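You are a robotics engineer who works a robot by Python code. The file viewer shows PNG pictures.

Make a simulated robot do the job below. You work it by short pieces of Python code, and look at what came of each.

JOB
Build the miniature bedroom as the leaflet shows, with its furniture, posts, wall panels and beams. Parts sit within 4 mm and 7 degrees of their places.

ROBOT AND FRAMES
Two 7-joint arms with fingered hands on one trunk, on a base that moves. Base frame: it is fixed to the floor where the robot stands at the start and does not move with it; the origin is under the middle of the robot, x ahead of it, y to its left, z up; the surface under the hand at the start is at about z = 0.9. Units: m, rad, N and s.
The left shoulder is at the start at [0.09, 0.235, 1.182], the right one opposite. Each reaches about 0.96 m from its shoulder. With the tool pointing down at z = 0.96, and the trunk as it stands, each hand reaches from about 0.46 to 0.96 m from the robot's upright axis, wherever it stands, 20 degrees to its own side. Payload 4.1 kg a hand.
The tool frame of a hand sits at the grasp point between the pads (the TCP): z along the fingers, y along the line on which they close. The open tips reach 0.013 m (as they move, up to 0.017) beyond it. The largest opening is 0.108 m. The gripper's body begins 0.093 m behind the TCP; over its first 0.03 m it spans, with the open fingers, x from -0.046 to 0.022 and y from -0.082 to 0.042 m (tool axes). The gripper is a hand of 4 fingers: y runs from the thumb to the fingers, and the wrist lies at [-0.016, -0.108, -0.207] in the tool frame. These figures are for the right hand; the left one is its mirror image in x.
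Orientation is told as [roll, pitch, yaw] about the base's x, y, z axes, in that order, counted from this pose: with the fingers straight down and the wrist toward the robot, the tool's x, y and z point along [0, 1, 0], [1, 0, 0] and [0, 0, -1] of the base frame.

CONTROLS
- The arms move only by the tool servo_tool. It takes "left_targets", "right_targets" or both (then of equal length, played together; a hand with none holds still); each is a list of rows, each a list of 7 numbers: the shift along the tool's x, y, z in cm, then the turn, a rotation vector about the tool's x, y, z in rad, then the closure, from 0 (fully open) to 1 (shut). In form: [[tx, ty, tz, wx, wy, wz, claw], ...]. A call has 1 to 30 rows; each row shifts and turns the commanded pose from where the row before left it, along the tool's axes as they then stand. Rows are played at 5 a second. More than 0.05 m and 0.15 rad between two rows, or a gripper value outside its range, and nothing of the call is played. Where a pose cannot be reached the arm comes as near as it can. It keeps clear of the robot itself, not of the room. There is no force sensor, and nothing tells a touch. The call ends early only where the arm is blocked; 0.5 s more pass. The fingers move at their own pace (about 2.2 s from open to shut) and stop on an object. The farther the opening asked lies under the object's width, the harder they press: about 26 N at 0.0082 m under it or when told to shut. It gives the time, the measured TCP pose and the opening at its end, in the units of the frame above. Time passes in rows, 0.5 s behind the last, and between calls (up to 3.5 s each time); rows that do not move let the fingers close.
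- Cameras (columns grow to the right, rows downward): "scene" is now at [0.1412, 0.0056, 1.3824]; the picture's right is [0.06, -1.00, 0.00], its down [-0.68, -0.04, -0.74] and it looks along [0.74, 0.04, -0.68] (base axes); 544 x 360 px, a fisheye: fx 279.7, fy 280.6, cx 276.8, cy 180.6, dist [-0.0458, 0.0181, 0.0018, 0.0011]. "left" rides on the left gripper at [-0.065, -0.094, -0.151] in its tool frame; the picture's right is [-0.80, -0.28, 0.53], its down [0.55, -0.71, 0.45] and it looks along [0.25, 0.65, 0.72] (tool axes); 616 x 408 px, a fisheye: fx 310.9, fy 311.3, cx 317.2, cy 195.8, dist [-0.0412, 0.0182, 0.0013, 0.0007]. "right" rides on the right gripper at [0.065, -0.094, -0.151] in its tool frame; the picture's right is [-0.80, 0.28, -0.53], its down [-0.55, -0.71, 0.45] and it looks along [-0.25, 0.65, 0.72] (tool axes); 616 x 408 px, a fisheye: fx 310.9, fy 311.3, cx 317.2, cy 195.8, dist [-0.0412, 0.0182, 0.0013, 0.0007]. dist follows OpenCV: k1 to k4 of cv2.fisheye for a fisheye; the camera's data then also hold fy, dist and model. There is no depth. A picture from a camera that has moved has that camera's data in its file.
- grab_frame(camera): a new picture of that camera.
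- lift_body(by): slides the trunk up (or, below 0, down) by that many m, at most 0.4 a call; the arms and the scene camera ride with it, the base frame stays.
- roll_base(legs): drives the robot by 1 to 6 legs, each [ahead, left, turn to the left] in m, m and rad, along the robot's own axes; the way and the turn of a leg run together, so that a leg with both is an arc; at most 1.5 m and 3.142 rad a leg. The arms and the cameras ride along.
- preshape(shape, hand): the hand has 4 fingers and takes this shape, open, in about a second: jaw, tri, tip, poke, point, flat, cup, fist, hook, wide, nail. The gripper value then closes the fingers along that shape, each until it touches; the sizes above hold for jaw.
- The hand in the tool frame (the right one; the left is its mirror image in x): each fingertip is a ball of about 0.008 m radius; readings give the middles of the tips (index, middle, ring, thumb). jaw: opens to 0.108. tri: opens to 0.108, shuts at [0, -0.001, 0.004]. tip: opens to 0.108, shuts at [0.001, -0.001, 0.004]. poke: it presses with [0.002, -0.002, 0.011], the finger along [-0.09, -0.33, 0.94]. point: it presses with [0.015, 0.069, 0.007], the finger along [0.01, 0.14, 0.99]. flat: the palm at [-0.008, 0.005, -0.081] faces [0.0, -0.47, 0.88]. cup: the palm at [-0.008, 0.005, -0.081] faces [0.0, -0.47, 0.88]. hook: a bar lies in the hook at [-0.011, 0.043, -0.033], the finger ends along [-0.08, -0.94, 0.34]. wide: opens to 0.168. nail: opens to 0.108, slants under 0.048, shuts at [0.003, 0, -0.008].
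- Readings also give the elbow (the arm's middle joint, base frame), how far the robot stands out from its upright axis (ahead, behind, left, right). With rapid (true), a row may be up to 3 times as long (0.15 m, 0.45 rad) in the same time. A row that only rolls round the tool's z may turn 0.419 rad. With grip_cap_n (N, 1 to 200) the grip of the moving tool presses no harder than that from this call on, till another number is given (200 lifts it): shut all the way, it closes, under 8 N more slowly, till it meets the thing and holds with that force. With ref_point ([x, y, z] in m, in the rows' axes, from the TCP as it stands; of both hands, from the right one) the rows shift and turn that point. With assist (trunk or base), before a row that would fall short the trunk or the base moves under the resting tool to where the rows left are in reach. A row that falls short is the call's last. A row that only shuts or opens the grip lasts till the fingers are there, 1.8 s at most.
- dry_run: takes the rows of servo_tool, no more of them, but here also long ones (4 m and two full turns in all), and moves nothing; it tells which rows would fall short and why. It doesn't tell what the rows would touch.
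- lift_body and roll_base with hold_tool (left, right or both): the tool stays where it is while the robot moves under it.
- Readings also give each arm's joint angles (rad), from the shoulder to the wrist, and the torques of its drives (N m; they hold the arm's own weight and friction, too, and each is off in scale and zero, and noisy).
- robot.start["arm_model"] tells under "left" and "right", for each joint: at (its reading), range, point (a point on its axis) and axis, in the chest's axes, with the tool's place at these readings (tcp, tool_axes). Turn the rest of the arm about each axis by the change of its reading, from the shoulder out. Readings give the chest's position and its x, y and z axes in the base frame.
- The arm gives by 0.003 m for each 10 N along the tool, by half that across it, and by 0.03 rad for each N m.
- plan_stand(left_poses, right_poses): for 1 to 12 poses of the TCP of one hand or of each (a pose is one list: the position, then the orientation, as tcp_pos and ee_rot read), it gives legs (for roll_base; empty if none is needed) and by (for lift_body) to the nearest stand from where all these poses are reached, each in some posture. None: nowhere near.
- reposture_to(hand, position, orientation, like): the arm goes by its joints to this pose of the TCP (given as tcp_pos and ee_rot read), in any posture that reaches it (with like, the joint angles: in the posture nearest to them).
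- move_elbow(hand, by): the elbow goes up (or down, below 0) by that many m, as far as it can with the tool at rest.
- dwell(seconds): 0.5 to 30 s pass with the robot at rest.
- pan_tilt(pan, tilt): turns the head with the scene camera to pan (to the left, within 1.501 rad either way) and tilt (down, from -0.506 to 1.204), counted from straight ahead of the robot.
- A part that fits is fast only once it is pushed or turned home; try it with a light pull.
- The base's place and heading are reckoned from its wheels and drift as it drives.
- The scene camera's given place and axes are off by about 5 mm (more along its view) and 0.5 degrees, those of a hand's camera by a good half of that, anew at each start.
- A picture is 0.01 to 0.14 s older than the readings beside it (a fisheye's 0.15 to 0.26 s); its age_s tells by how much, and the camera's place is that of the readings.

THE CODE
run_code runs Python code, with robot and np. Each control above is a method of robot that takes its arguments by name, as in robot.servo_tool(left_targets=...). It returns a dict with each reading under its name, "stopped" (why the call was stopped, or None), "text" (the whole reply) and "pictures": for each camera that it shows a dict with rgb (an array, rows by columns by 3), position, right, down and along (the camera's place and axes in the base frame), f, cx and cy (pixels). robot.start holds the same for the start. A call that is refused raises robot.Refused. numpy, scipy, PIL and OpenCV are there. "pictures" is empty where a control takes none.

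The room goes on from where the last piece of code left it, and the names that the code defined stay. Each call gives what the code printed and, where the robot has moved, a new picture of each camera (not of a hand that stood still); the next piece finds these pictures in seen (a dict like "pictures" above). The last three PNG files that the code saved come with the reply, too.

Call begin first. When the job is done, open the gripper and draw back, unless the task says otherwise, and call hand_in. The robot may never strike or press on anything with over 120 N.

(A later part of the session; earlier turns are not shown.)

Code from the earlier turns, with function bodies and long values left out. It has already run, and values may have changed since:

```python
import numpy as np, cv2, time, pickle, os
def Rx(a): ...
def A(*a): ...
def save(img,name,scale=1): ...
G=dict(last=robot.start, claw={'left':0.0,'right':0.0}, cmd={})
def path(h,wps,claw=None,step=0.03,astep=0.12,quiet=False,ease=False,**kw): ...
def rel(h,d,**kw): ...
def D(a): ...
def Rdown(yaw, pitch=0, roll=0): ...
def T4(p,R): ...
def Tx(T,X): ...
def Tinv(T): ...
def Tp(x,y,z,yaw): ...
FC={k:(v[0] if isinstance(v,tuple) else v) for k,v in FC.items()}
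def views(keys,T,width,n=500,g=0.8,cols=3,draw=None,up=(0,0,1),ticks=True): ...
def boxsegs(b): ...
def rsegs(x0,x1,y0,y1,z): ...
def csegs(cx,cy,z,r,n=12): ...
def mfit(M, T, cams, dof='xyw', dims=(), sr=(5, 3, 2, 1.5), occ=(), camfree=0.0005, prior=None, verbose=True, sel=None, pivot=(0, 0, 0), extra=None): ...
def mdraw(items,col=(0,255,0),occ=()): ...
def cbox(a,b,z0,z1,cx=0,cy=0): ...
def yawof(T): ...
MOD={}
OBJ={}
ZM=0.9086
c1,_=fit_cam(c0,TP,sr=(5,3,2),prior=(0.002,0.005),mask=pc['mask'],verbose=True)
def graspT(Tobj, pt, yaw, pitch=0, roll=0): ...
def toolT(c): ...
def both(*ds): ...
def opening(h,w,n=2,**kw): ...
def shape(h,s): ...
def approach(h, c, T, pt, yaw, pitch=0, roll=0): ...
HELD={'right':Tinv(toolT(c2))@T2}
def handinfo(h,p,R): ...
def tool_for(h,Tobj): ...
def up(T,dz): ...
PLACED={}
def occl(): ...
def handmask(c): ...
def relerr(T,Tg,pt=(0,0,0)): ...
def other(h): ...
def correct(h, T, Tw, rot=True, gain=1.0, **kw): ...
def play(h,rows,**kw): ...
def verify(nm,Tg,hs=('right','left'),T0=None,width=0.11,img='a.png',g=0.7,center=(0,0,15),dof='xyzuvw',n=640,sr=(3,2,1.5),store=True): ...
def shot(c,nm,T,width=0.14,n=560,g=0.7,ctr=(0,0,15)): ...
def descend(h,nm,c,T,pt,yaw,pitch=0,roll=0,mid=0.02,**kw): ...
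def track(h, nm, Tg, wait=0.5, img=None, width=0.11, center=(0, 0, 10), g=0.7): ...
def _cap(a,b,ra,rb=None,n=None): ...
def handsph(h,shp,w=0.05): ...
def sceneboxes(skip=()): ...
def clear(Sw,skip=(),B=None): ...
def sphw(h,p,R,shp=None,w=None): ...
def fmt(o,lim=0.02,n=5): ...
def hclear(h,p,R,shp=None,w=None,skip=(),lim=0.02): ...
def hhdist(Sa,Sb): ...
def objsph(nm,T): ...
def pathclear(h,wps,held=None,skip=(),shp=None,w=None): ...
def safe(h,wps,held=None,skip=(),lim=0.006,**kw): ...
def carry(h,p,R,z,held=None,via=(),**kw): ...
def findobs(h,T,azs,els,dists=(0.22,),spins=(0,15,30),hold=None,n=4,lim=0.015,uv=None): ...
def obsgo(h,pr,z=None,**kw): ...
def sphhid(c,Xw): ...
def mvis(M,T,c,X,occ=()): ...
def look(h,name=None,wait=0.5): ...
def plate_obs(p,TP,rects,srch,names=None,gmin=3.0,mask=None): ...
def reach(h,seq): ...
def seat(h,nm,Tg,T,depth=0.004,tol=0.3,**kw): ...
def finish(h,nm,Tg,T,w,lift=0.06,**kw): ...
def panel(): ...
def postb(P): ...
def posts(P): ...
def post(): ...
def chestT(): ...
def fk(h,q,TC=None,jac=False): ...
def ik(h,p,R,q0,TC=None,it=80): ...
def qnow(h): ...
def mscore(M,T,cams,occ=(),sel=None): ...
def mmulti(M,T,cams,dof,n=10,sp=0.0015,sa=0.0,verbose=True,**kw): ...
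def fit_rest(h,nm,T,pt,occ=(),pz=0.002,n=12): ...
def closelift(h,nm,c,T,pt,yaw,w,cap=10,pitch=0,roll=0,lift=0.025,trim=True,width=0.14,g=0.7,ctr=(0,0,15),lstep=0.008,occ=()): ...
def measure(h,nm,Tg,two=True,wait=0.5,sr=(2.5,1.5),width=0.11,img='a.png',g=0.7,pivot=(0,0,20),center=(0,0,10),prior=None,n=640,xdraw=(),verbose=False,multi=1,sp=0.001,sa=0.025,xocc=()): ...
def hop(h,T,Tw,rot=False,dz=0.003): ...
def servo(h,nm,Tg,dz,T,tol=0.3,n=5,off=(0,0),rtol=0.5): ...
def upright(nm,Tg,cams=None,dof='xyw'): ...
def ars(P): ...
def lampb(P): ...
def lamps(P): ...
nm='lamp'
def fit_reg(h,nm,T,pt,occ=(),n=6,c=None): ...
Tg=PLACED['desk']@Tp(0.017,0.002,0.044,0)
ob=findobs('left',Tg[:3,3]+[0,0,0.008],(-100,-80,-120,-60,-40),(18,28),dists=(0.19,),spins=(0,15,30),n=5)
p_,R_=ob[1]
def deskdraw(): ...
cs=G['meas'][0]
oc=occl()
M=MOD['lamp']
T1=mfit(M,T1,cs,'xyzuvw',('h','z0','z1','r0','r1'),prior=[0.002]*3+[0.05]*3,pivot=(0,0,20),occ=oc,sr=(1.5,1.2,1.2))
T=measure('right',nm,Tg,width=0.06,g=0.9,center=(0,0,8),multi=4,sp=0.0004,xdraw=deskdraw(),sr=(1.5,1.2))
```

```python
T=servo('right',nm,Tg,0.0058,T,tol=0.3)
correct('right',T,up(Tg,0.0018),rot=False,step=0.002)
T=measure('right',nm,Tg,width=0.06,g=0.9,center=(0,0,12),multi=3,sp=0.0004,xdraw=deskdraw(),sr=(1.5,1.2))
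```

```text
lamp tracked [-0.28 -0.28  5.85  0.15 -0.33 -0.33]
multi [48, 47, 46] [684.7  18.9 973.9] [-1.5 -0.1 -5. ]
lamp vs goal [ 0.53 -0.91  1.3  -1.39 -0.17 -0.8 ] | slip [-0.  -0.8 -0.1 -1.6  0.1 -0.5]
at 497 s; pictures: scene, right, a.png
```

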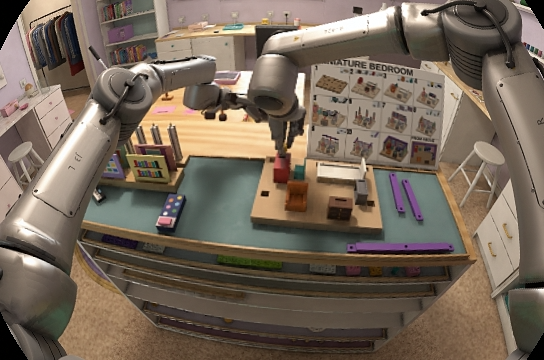

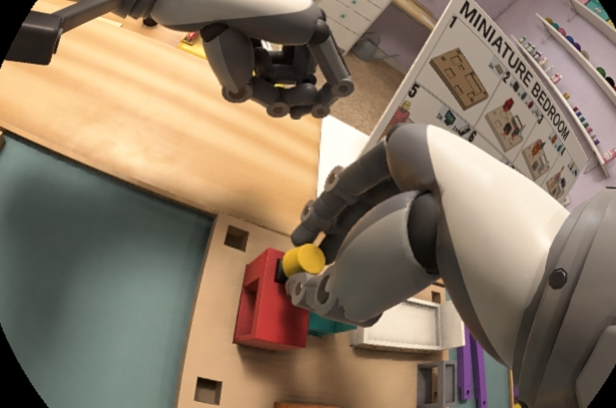

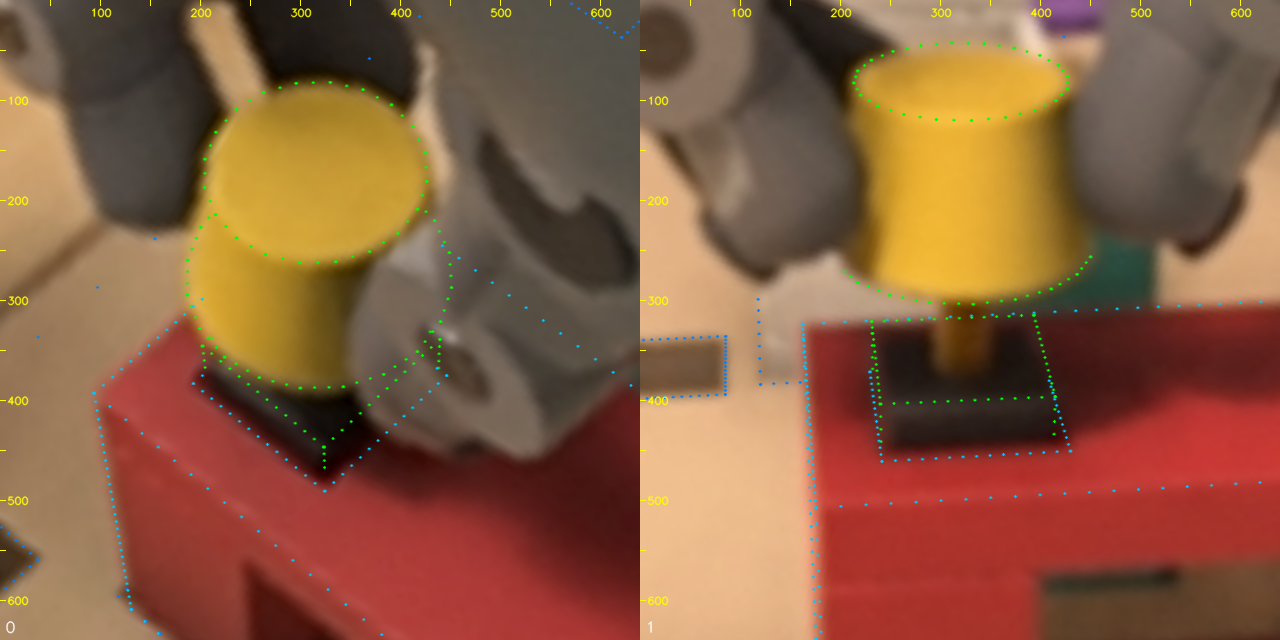

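```python
T=finish('right',nm,Tg,T,0.034,lift=0.04,g=0.9,sr=(1.5,1.2),width=0.07,center=(0,0,16))
upright('lamp',Tg)
safe('right',[((0.66,-0.03,1.10),None),((0.58,-0.25,1.10),Rdown(-20,-10))])
safe('left',[((0.79,0.08,1.04),None),((0.68,0.17,1.08),Rdown(-20,-35)),((0.56,0.22,1.07),Rdown(30,-10))]); print(qnow('left'))
shape('left','tri'); opening('left',0.058)
nm='matt'; pt=(0,-3,12.5); yw=180
p,R=graspT(OBJ[nm],pt,yw)
safe('left',[(p+[0,0,0.1],R),(p+[0,0,0.035],R,0.015)])
c,T=fit_rest('left',nm,OBJ[nm],pt,n=6)
save(shot(c,nm,T,0.15,700,g=0.7),'b.png')
```

```text
lamp tracked [-0.2  -0.49  0.46 -1.38 -0.25 -0.8 ]
lamp final vs goal [ 0.29  0.45 -0.26  0.52 -0.62 -0.52]
lamp upright [-0.01  0.41  0.    0.    0.   -0.18]
right clear {}
right pos [ 0.5787 -0.2522  1.0981] rpy(deg) [  0.6  -9.6 -20.3] w 0.0319 | err mm [-1.3 -2.2 -1.9] deg [ 0.7  0.1 -0.2]
left clear {}
left pos [0.5596 0.2191 1.0701] rpy(deg) [ 0.2 -9.9 29.6] w 0.0002 | err mm [-0.4 -0.9  0.1] deg [ 0.2  0.2 -0.4]
[ 1.604  1.169 -1.213  2.15  -2.066  1.784 -1.388]
left clear {}
left pos [0.5315 0.2723 0.9588] rpy(deg) [ 0.2 -0.5 89.5] w 0.0578 | err mm [ 1.3 -0.7 -1. ] deg [ 0.5  0.2 -0.2]
multi [62, 62, 62, 62, 61, 27] [532.8 272.2 910.8] [  0.   0. -90.]
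  grasp point in tool [ 1.9 -0.1 32.7]
at 517 s; pictures: scene, right, left, a.png, b.png
```

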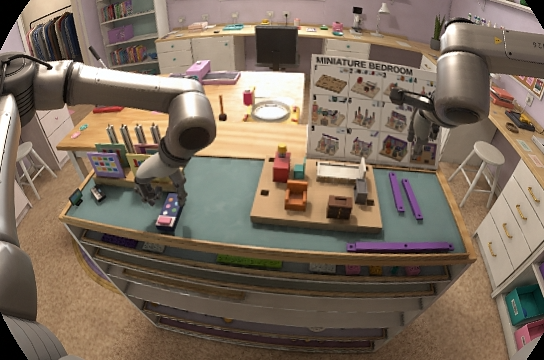

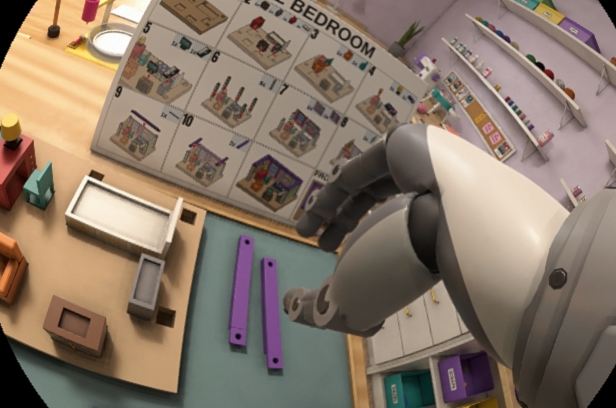

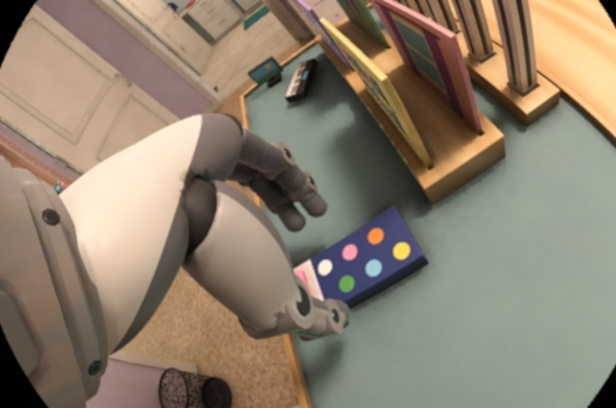

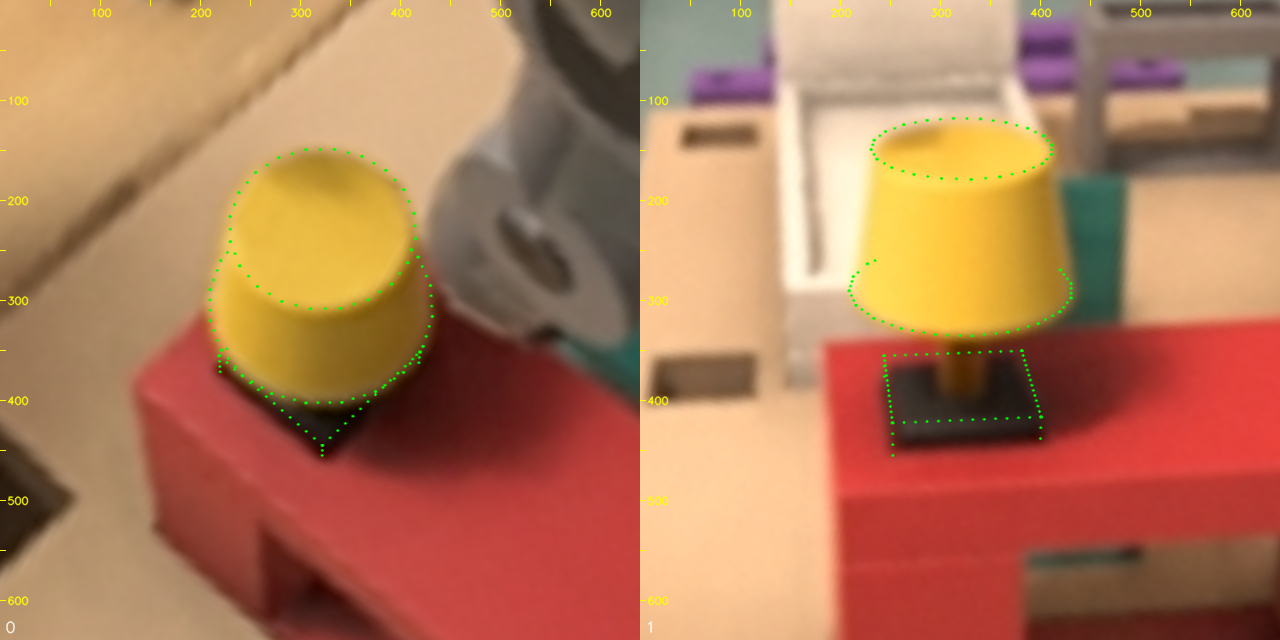

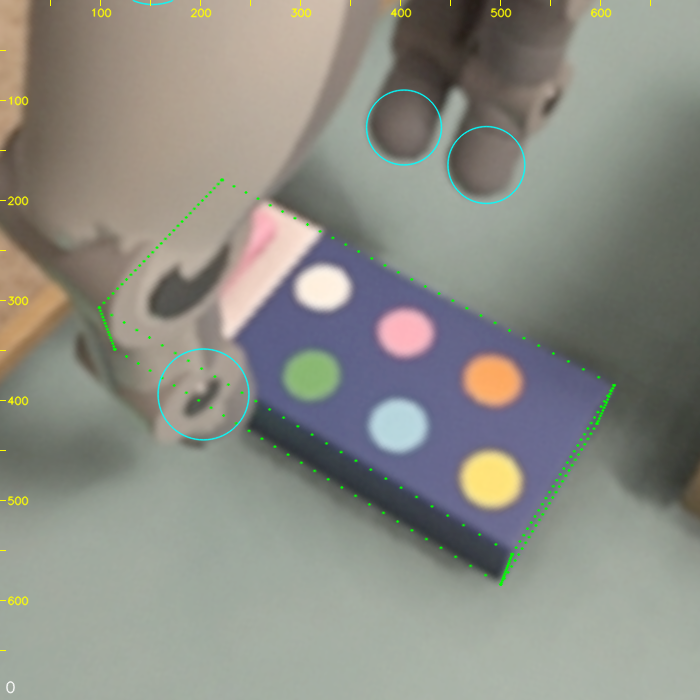

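```python
def matts(P):
    S=boxsegs(cbox(P['a'],P['b'],0,P['h']))+[((-21,P['ys'],P['h']),(21,P['ys'],P['h']))]
    for i in range(6): S+=csegs(P['dx']*(1 if i%2==0 else -1),P['y0']-P['dy']*i,P['h'],P['r'],10)
    return S
MOD['matt']['P'].update(dx=10,y0=41,dy=11,r=6,ys=-22); MOD['matt']['segs']=matts
MOD['matt']['boxes']=lambda P:[cbox(P['a'],P['b'],0,P['h']),(-15,15,-46,-28,P['h'],P['h']+6)]
ks=['lf4','lf5','lf6','lf7','ls0','ls2','h_tri_0.4']; FC['h_tri_0.4']=c1
OBJ['matt']=mfit(MOD['matt'],OBJ['matt'],ks,'xyw',('a','b','h','dx','y0','dy','r','ys'),sr=(3,2,1.5,1.2))
T=mmulti(MOD['matt'],T,[c],'xyzw',n=4,sp=0.001,camfree=0,prior=[0.003]*2+[0.002]+[.02]*3)
c,T=descend('left',nm,c,T,pt,yw,n=4)
closelift('left',nm,c,T,pt,yw,0.044,cap=8,width=0.14,g=0.7,ctr=(0,0,10))
```

```text
fit [533.1 273.  908.6] [  0.    0.  -90.4] sd {'x': 0.2, 'y': 0.2, 'w': 0.04} {'a': '43.65(0.07)', 'b': '101.98(0.12)', 'h': '18.37(0.16)', 'dx': '9.97(0.07)', 'y0': '40.44(0.11)', 'dy': '10.75(0.03)', 'r': '5.22(0.05)', 'ys': '-22.45(0.06)'} n/med [(219, 0.2), (200, 0.26), (224, 0.21), (226, 0.18), (207, 0.18), (210, 0.14), (243, 0.12)]
multi [112, 112, 112, 112] [532.6 272.5 909.2] [  0.    0.  -89.9]
multi [90, 90, 89, 17] [532.6 271.6 907.9] [  0.   0. -90.]
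  grasp point in tool [0.1 0.4 0.5]
  tips in obj [[-36.4, 6.5, 12.2], [-35.9, -12.9, 12.3], [8.4, -29.7, 75.4], [37.8, -7.6, 13.6]]
  width 0.0391
multi [86, 85, 84, 84, 84, 84, 83, 68] [532.7 270.2 908. ] [ -0.1  -1.1 -89.9]
  tips in obj [[-27.4, 6.2, 12.6], [-27.2, -11.8, 12.6], [4.7, -29.9, 87.9], [28.3, -6.0, 12.8]]
multi [78, 78, 77, 77, 77, 77] [532.1 271.5 931.2] [ -0.6  -1.6 -90.1]
  slip [ 0.2  0.1  0.2 -0.5 -0.3 -0.2] width 0.0388
at 524 s; pictures: scene, left, b.png
```

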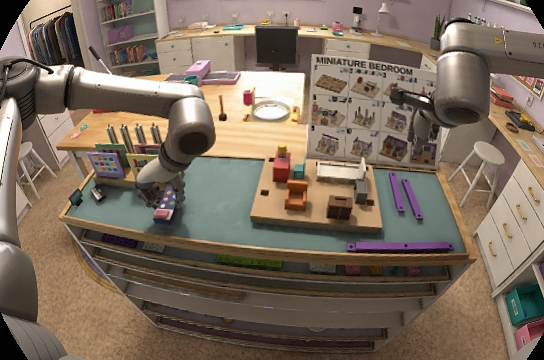

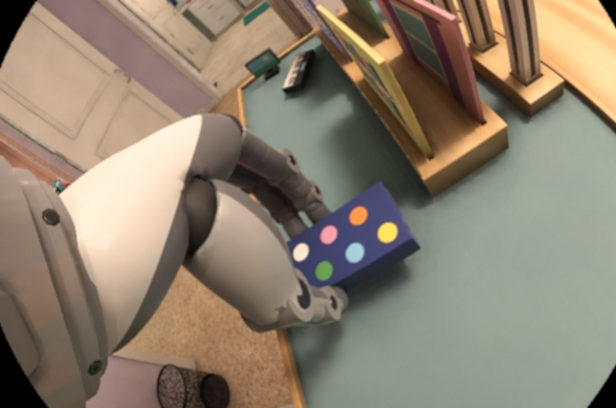

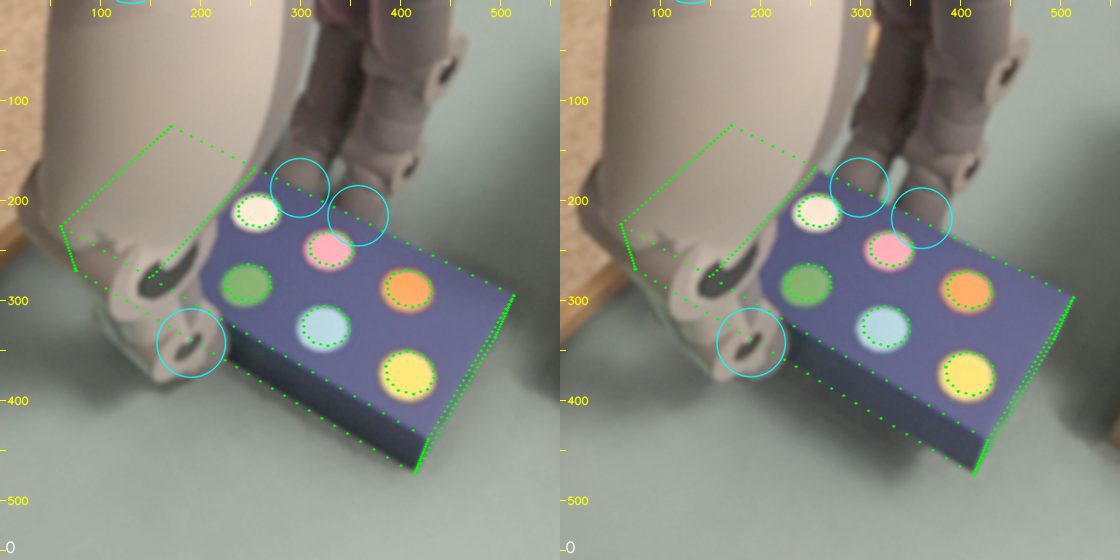

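```python
MOD['matt']['P'].update(a=44,b=102,h=18,dx=10,r=5.3)
Tm=Tp(0.565,0.175,ZM,D(-8)); p,R=tool_for('left',up(Tm,0.008))
carry('left',p,R,0.97,nm,step=0.02,astep=0.08,lim=0.004)
T=track('left',nm,Tm)
correct('left',T,up(Tm,0.0003),step=0.003)
T=track('left',nm,Tm)
opening('left',0.06); rel('left',[0,0,0.06],step=0.012,quiet=True)
OBJ['matt']=Tp(T[0,3],T[1,3],ZM,D(yawof(T)))
safe('left',[((0.56,0.22,1.08),Rdown(100)),((0.54,0.36,1.11),Rdown(30,-10))]); shape('left','fist')
opening('right',0.058); pt=(0,-3,13.5); yw=0
p,R=graspT(OBJ[nm],pt,yw)
safe('right',[(A(p[0],p[1],1.08),R),(p+[0,0,0.035],R,0.015)])
c,T=fit_reg('right',nm,OBJ[nm],pt)
c,T=descend('right',nm,c,T,pt,yw,n=4)
save(shot(c,nm,T,0.15,700,g=0.7),'b.png')
```

```text
left clear {'held-mat': 8.0, 'mat': 12.8}
left pos [0.5637 0.1711 0.9325] rpy(deg) [ -0.8  -1.5 171.9] w 0.0388 | err mm [-0.  -0.8 -0.5] deg [ 0.5  0.2 -0.1]
matt tracked [-0.29 -0.54  8.8   0.34  0.27 -0.1 ]
matt tracked [ 0.16 -0.9   0.52 -0.14  0.19 -0.16]
left clear {}
left pos [0.5408 0.3595 1.1104] rpy(deg) [  0.2 -10.3  29.9] w 0.0603 | err mm [ 0.8 -0.5  0.4] deg [ 0.3 -0.1 -0.1]
right clear {'OTHER': -42.6}
Traceback (most recent call last):
  File "code92", line 13, in <module>
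    safe('right',[(A(p[0],p[1],1.08),R),(p+[0,0,0.035],R,0.015)])
    ~~~~^^^^^^^^^^^^^^^^^^^^^^^^^^^^^^^^^^^^^^^^^^^^^^^^^^^^^^^^^
RuntimeError: too close
at 544 s; pictures: scene, right, left
```

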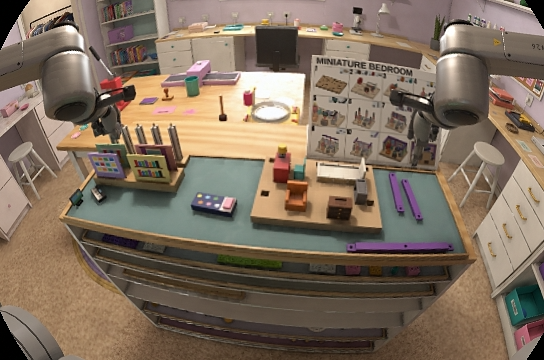

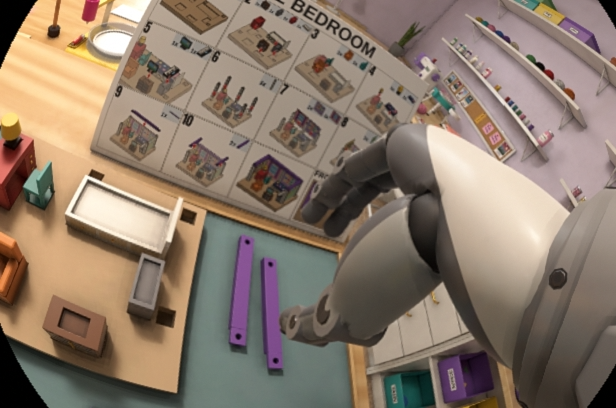

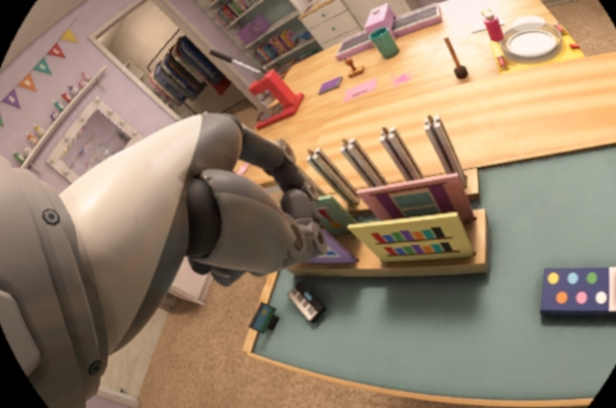

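```python
safe('left',[((0.52,0.50,1.11),Rdown(10,-10))])
safe('right',[(A(p[0],p[1],1.08),R),(p+[0,0,0.035],R,0.015)])
c,T=fit_reg('right',nm,OBJ[nm],pt)
c,T=descend('right',nm,c,T,pt,yw,n=4)
save(shot(c,nm,T,0.15,700,g=0.7),'b.png')
```

```text
left clear {}
left pos [0.5238 0.5003 1.1097] rpy(deg) [ 0.3 -9.9  9.7] w 0.0003 | err mm [ 3.8  0.3 -0.3] deg [ 0.3  0.1 -0.2]
right clear {}
right pos [0.5628 0.1711 0.9626] rpy(deg) [ 0.3 -0.2 -8.3] w 0.0558 | err mm [-1.8 -0.   1.8] deg [ 0.3 -0.2 -0.1]
reg right n 25 41 med 0.04 dv [-0.   0.3  0.6] [ 0.02 -0.   -0.02]
multi [98, 98, 98, 98, 97, 97] [565.8 174.3 908.6] [ 0.   0.  -8.6]
  grasp point in tool [-0.1  3.1 36.1]
multi [81, 81, 81, 80] [565.3 174.6 908.8] [ 0.   0.  -8.5]
  grasp point in tool [-0.6 -0.3 -0.2]
  tips in obj [[35.8, 8.2, 11.2], [36.9, -11.3, 12.6], [-6.6, -29.2, 76.9], [-36.6, -6.3, 14.1]]
at 554 s; pictures: scene, right, left, b.png
```

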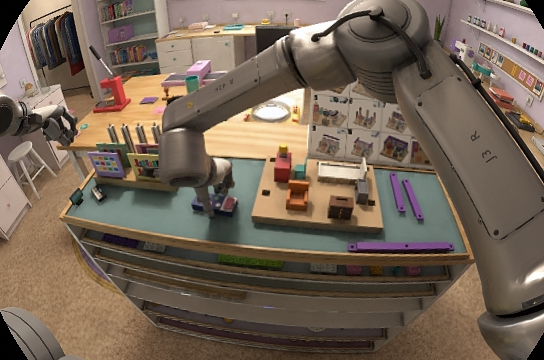

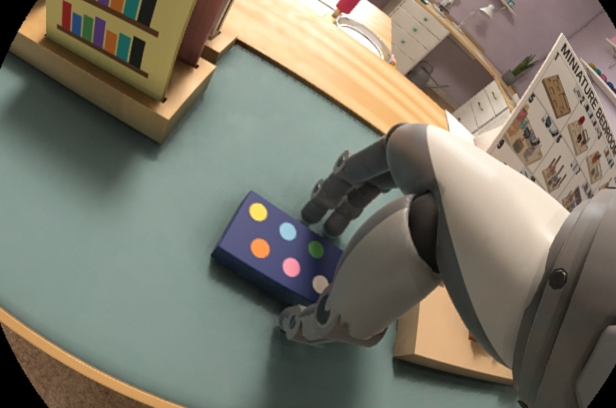

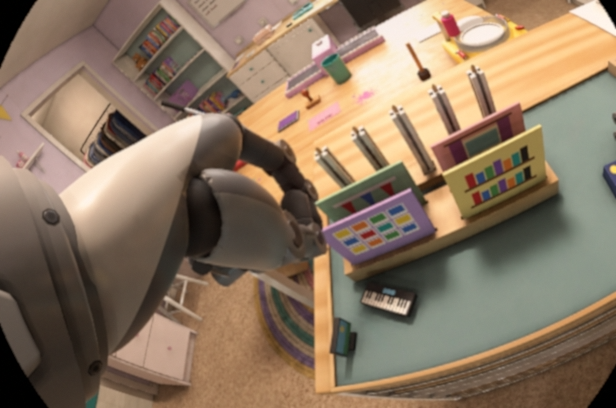

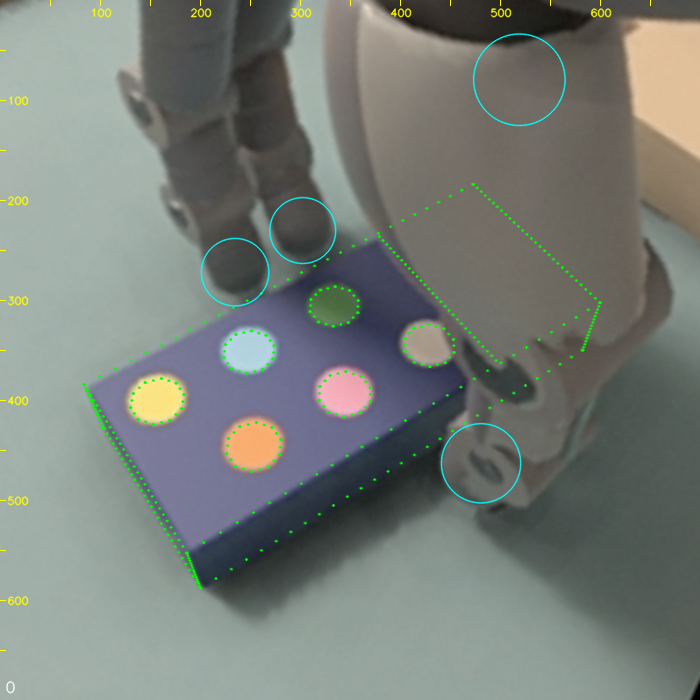

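```python
T=mfit(MOD['matt'],T,[c],'xyw',('r',),sr=(2,1.5),camfree=0)
pt=(0,-3,14.3)
p,R=approach('right',c,T,pt,yw); path('right',[(p+[0,0,0.003],R),(p,R)],quiet=True)
c,T=fit_rest('right',nm,T,pt,n=3)
closelift('right',nm,c,T,pt,yw,0.044,cap=8,width=0.14,g=0.7,ctr=(0,0,10),trim=False)
# depth of the bed's pocket
def bedpocket():
    x0,x1,y0,y1=-22.7,22.7,-50.7,52.7
    return dict(P=dict(d=4.0),boxes=lambda P:[(x1,x1+4,y0-5,y1+5,0,23),(x0-4,x0,y0-5,y1+5,0,23),(x0-4,x1+4,y1,y1+5,0,23),(x0-4,x1+4,y0-7,y0,0,51)],segs=lambda P:rsegs(x0,x1,y0,y1,23-P['d']))
Mb=bedpocket(); mfit(Mb,OBJ['bed'],['pr2','pr3','pr4','pr6'],'',('d',),sr=(2,1.5),camfree=0)
```

```text
fit [565.6 174.5 908.8] [ 0.   0.  -8.4] sd {'x': 0.1, 'y': 0.06, 'w': 0.18} {'r': '5.69(0.07)'} n/med [(145, 0.28)]
multi [98, 98, 77] [565.8 174.7 909.6] [ 0.   0.  -8.6]
  grasp point in tool [ 0.8 -0.4 -0.9]
  width 0.0395
multi [95, 94, 94, 94, 93, 93, 90, 88] [566.3 174.8 909.5] [ 0.1 -1.  -7.9]
  tips in obj [[27.3, 5.8, 12.5], [26.2, -13.1, 12.7], [-2.6, -31.0, 88.5], [-28.5, -5.2, 14.5]]
multi [106, 106, 103, 102, 101, 101] [565.1 174.7 935.9] [-2.6  1.4 -8.2]
  slip [-1.6 -0.2  1.3 -2.7  2.5 -0.4] width 0.0395
fit [ 640.4 -404.6  909.7] [ 0.   0.  96.2] sd {} {'d': '6.11(0.12)'} n/med [(46, 0.35), (67, 0.13), (68, 1.39), (64, 0.38)]
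at 561 s; pictures: scene, right, b.png
```

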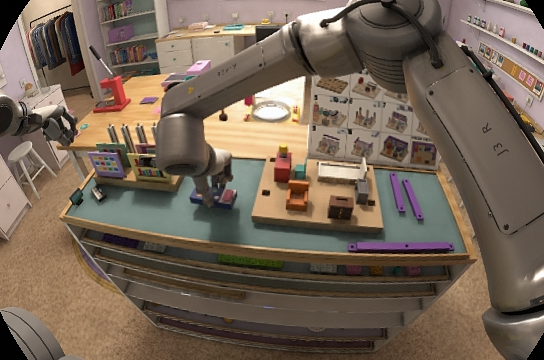

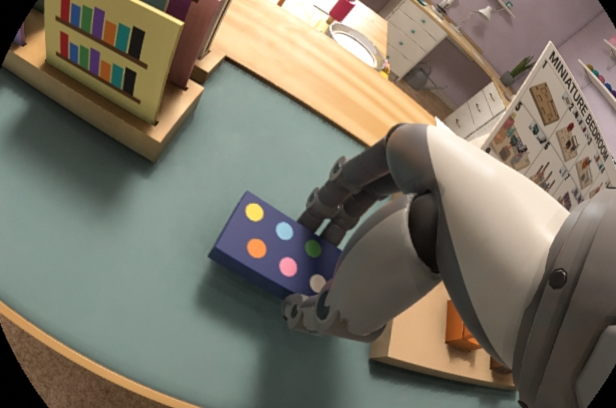

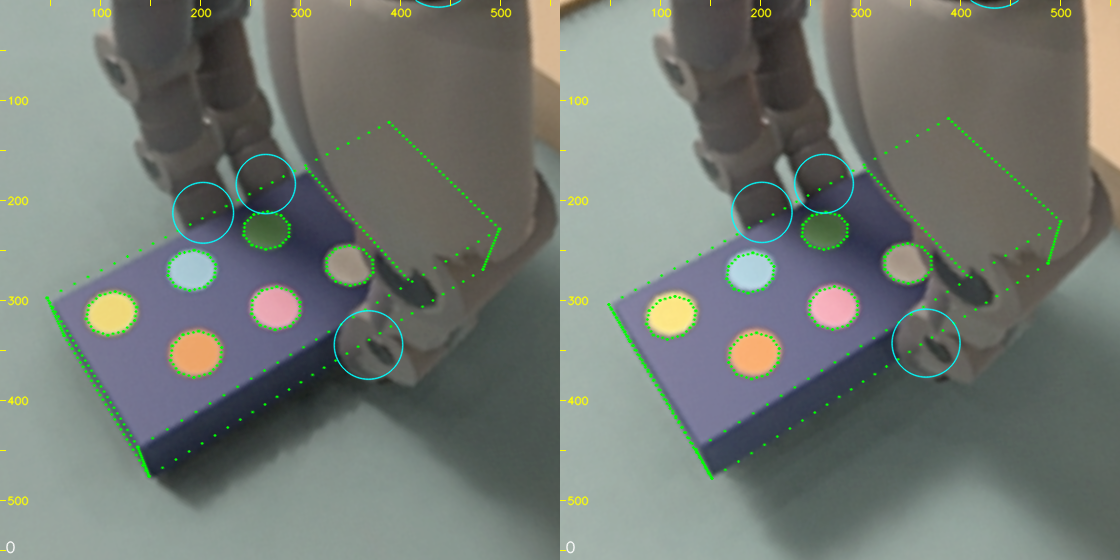

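```python
Tg=PLACED['bed']@Tp(0,0.001,0.018,0); p,R=tool_for('right',up(Tg,0.045))
carry('right',p,R,1.055,nm,step=0.022,astep=0.08,lim=0.003)
p,R=tool_for('right',up(Tg,0.016))
ob=findobs('left',Tg[:3,3]+[0,0.0,0.008],(-110,-90,-60,-30,0),(22,32),dists=(0.22,),spins=(0,15,30),n=8,hold=(p,R))
```

```text
right clear {'held-bed': 12.4}
right pos [ 0.6644 -0.1323  1.0081] rpy(deg) [ 3.4 -1.3 -4.4] w 0.0384 | err mm [-3.2 -2.1  0.5] deg [ 0.6  0.  -0.1]
(-90, 22, 0.22, 15) cl 30 hh 59 tcp [ 0.785 -0.065  1.001] rpy [  4. -45. -75.] wrist [0.726 0.15  1.071] cam [0.667 0.078 1.037] zmin 0.967
(-90, 32, 0.22, 15) cl 37 hh 52 tcp [ 0.785 -0.074  1.011] rpy [  8. -36. -77.] wrist [0.726 0.126 1.117] cam [0.667 0.061 1.071] zmin 0.984
(-60, 22, 0.22, 30) cl 18 hh 60 tcp [ 0.736 -0.029  1.029] rpy [ 24. -47. -65.] wrist [0.58  0.137 1.085] cam [0.565 0.051 1.037] zmin 0.987
(-60, 32, 0.22, 30) cl 38 hh 48 tcp [ 0.743 -0.04   1.037] rpy [ 23. -37. -64.] wrist [0.594 0.114 1.13 ] cam [0.573 0.036 1.071] zmin 1.002
at 567 s; pictures: scene, right
```

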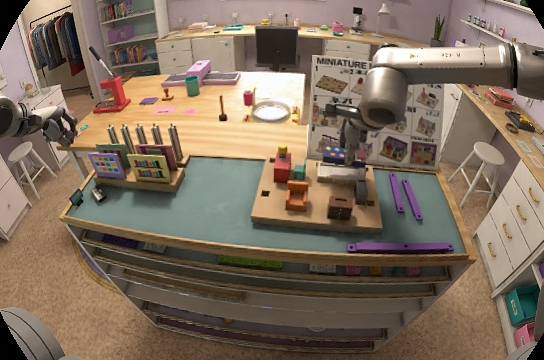

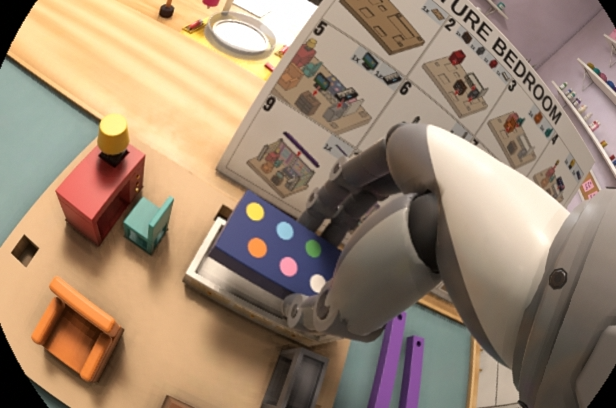

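```python
p_,R_=ob[1]
safe('left',[((0.60,0.30,1.12),Rdown(10,-25)),((0.72,0.10,1.09),Rdown(-45,-35)),(p_+[0,0.03,0.03],R_),(p_,R_)],lim=0.012); print(qnow('left'))
def under(k): return (lambda im,v: mdraw([(MOD[k],PLACED[k],(0,200,255))],occ=[(MOD[nm],G['meas'][1])])(im,v),)
T=measure('right',nm,Tg,verbose=True,width=0.14,g=0.7,center=(0,5,0),multi=8,xdraw=under('bed'),pivot=(0,0,14),n=700)
```

```text
left clear {}
left pos [ 0.7836 -0.0776  1.0076] rpy(deg) [  7.4 -35.5 -77.1] w 0.0003 | err mm [-1.3 -3.4 -3.7] deg [-0.   0.2 -0.4]
[ 1.775  0.536 -1.962  0.981 -2.56  -0.593 -1.862]
reg right n 41 636 med 0.18 dv [ 0.7  0.  -0.3] [ 0.05  0.06 -0.1 ]
reg left n 14 391 med 0.15 dv [ 0.1 -2.4  0.4] [-0.   -0.   -0.01]
multi [168, 166, 165, 164, 161, 158, 132, 99] [ 665.3 -129.4  991.3] [ 0.7 -1.3 -4. ]
matt vs goal [-1.07 -3.92 44.54  0.73 -1.37  0.2 ] | slip [ 1.  -0.3 -0.6  0.2 -1.3  0.4]
at 574 s; pictures: scene, left, a.png
```

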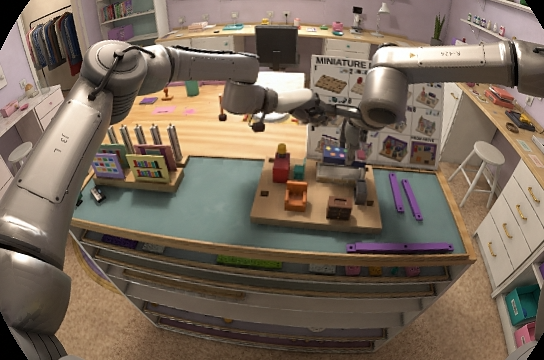

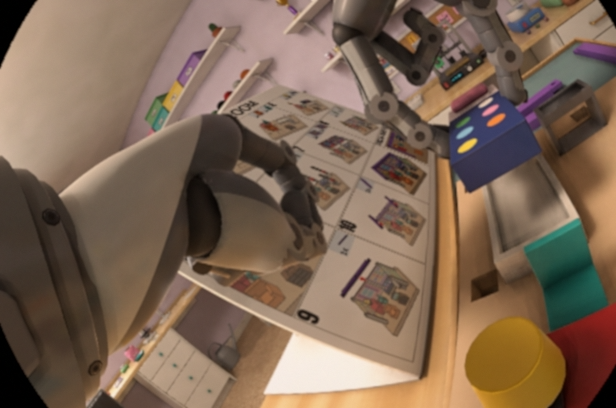

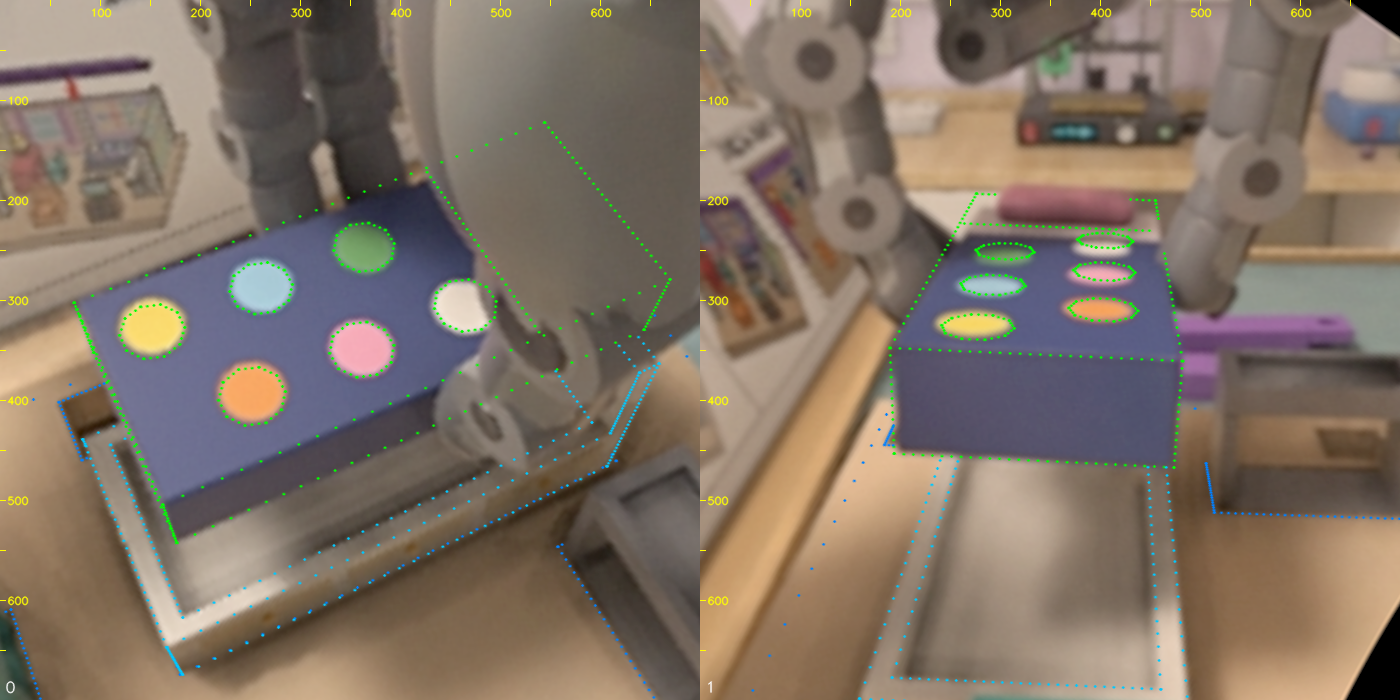

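```python
cs=G['meas'][0]; oc=occl(); M=MOD['matt']; M['P']['r']=5.8
for a in(0,1.5,3,4.5):
    T0=T@T4(A(0,0.05,0.018),np.eye(3))@T4(A(0,0,0),Rx(D(a)))@T4(-A(0,0.05,0.018),np.eye(3))
    T1=mfit(M,T0,cs,'xyzuvw',sr=(2,1.5,1.2),prior=[0.003]*3+[0.05]*3,pivot=(0,0,14),occ=oc,verbose=False); print(a,round(mscore(M,T1,G['fitcams'],oc)),np.round(relerr(T1,Tg),2))
    if a==3: Tb=T1
G['meas']=(cs,Tb)
save(views(cs,Tx(Tb,A(0,0.005,0.008)),0.13,n=700,cols=2,g=0.7,draw=mdraw([(M,Tb)],occ=oc)),'a.png')
```

```text
0 166 [-1.03 -3.93 44.56  0.69 -1.45  0.25]
1.5 190 [-1.1  -3.46 43.27  2.44 -0.94  0.2 ]
3 189 [-1.46 -3.48 43.18  2.51 -0.17  0.04]
4.5 129 [-0.27 -2.39 40.73  5.42 -0.21  1.42]
at 574 s; pictures: a.png
```

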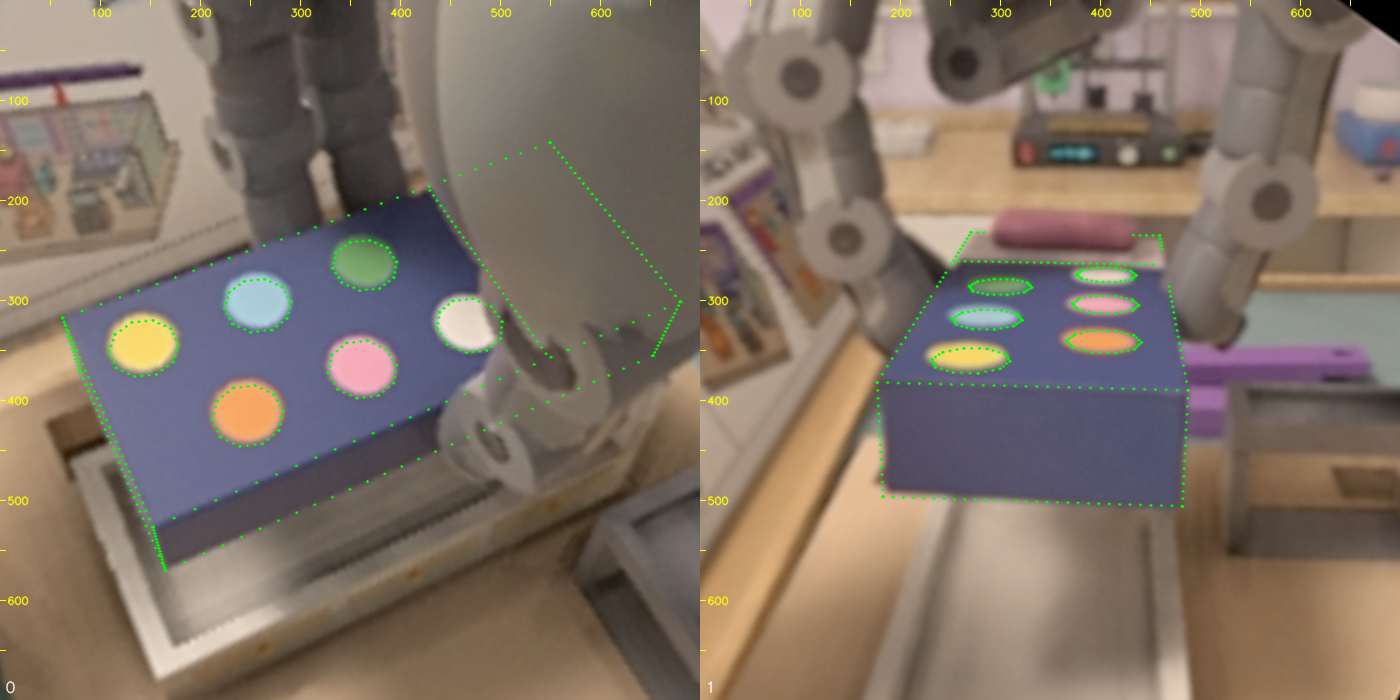

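```python
def matts(P):
    S=boxsegs(cbox(P['a'],P['b'],0,P['h']))+[((-21,P['ys'],P['h']+P['dz']),(21,P['ys'],P['h']+P['dz']))]
    for i in range(6): S+=csegs(P['dx']*(1 if i%2==0 else -1),P['y0']-P['dy']*i,P['h']+P['dz'],P['r'],10)
    return S
M['segs']=matts; M['P'].update(dz=0.4,h=17.2)
T=mfit(M,up(Tb,0.0007),cs,'xyzuvw',('h','dz','y0','dy','r'),sr=(2,1.5,1.2),prior=[0.003]*3+[0.05]*3,pivot=(0,0,14),occ=oc); print(np.round(relerr(T,Tg),2))
HELD['right']=Tinv(toolT(cs[0]))@T
correct('right',T,up(Tg,0.04)@Tp(0,0.001,0,0))
T=track('right',nm,Tg)
correct('right',T,up(Tg,0.012)@Tp(0,0.0003,0,0))
T=measure('right',nm,Tg,width=0.12,g=0.7,center=(0,10,5),multi=5,sp=0.0006,sa=0.015,xdraw=under('bed'),pivot=(0,0,14),n=700,sr=(2,1.5,1.2))
```

```text
fit [ 665.1 -128.7  989.1] [ 3.1 -0.1 -4.1] sd {'x': 0.09, 'y': 0.09, 'z': 0.16, 'u': 0.11, 'v': 0.19, 'w': 0.1} {'h': '18.08(0.14)', 'dz': '1.06(0.12)', 'y0': '40.36(0.15)', 'dy': '10.70(0.05)', 'r': '5.61(0.06)'} n/med [(146, 0.2), (163, 0.27)]
[-1.29 -3.28 42.42  3.16 -0.13  0.08]
matt tracked [-0.92  3.03 39.46 -0.1  -0.03  0.12]
multi [209, 207, 206, 206, 206] [ 666.9 -125.6  958.6] [-0.3  0.1 -3.5]
matt vs goal [ 0.25 -0.   11.83 -0.28  0.09  0.68] | slip [ 0.3 -0.1  0.2 -0.2  0.2  0.6]
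at 578 s; pictures: scene, right, a.png
```

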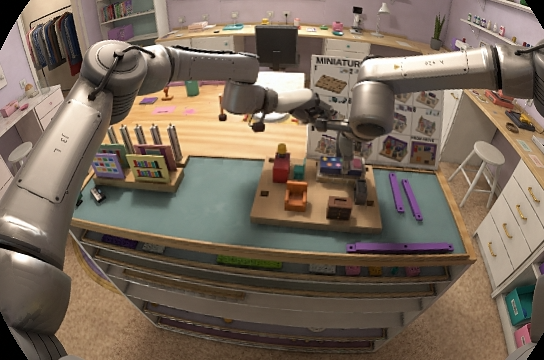

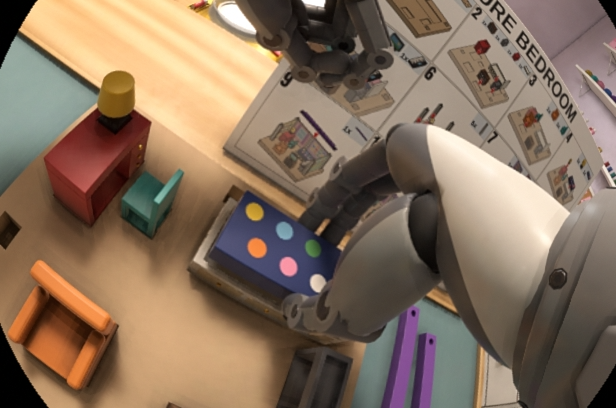

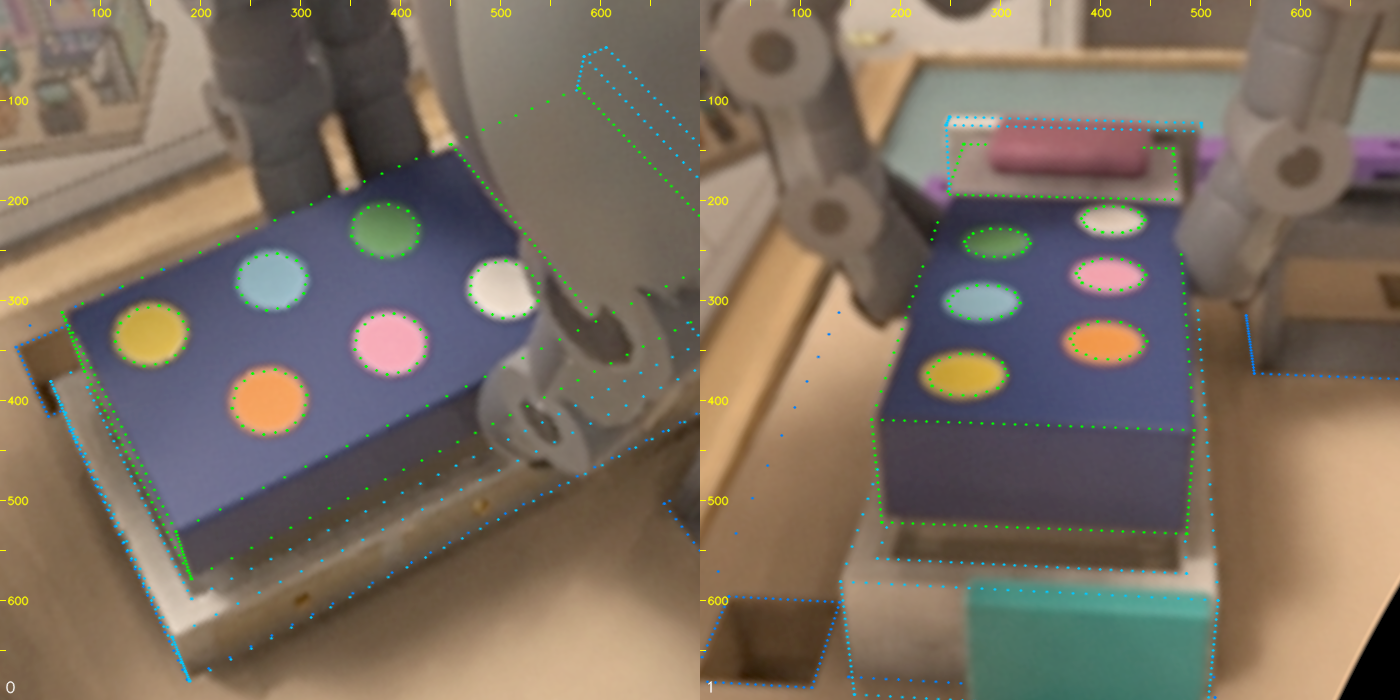

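```python
HELD['right']=HELD['right']@Tp(0,0,0,D(-0.2)); T=T@Tp(0,0,0,D(-0.2))
T=servo('right',nm,Tg,0.0068,T,tol=0.3,rtol=0.3)
correct('right',T,up(Tg,0.0025),rot=False,step=0.002)
T=measure('right',nm,Tg,width=0.12,g=0.7,center=(0,10,10),multi=4,sp=0.0006,sa=0.015,xdraw=under('bed'),pivot=(0,0,14),n=700,sr=(2,1.5,1.2))
```

```text
matt tracked [ 0.86  0.54  6.8   0.24  0.23 -0.01]
matt tracked [-0.53  0.13  6.56  0.22  0.28  0.  ]
matt tracked [0.11 0.   6.7  0.24 0.29 0.  ]
multi [174, 171, 171, 171] [ 667.  -125.8  949.4] [-0.3 -0.8 -4.2]
matt vs goal [ 0.35 -0.16  2.71 -0.25 -0.86 -0.03] | slip [ 0.5 -0.2 -0.2 -0.5 -1.1 -0. ]
at 584 s; pictures: scene, right, a.png
```

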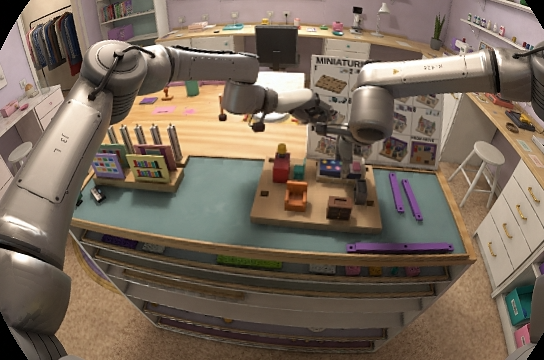

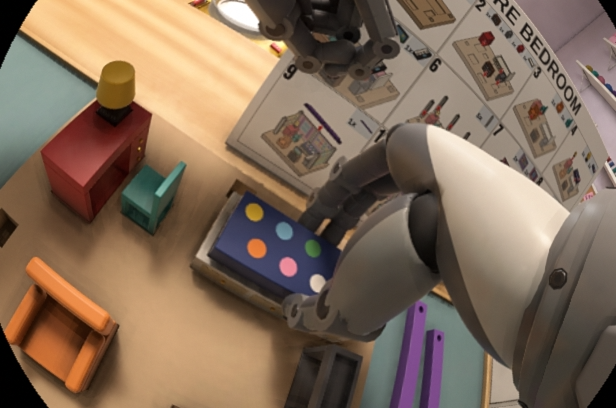

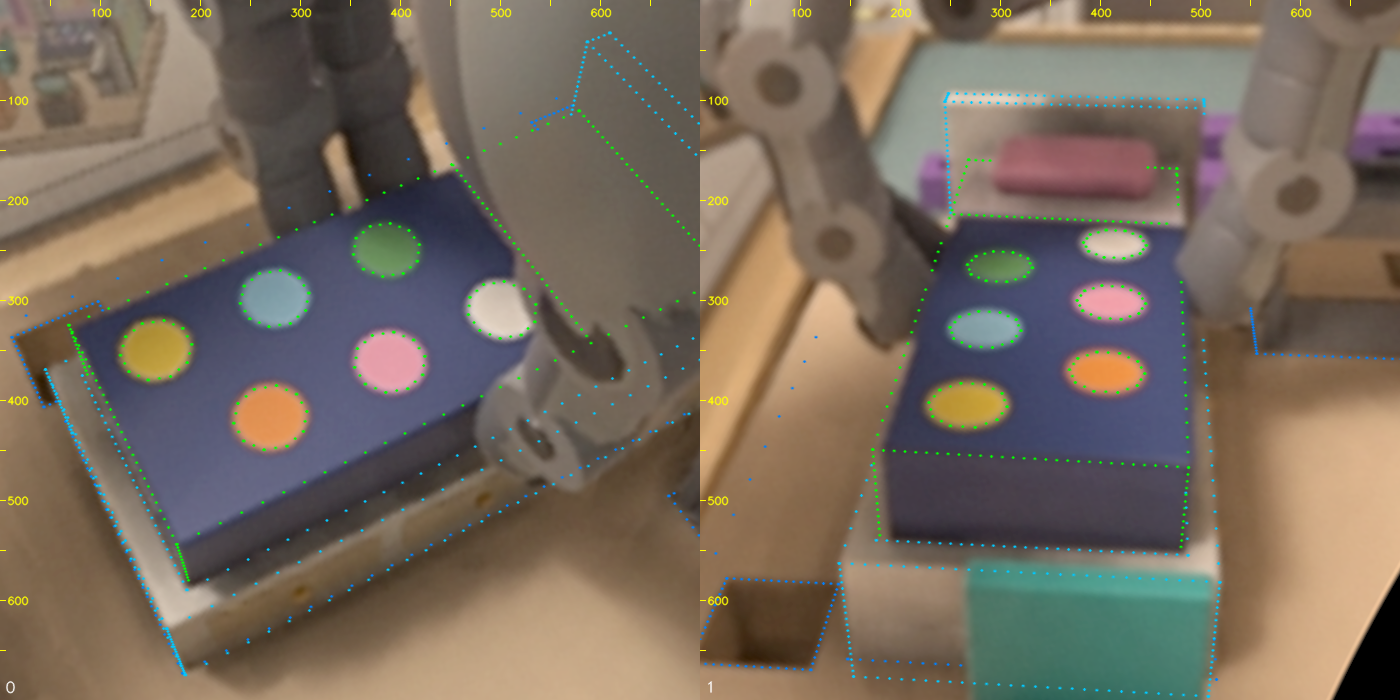

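```python
rel('right',[0,0,-0.0014],quiet=True)
T=track('right',nm,Tg)
opening('right',0.056); rel('right',[0,0,0.06],step=0.012,quiet=True)
T=verify(nm,Tg,width=0.13,g=0.7,center=(0,0,12),sr=(2,1.5,1.2),n=700)
```

```text
matt tracked [ 0.7  -0.65  1.54 -0.24 -0.78 -0.02]
matt final vs goal [-0.64 -0.3  -0.72  0.34  1.5   0.18]
at 589 s; pictures: scene, right, a.png
```

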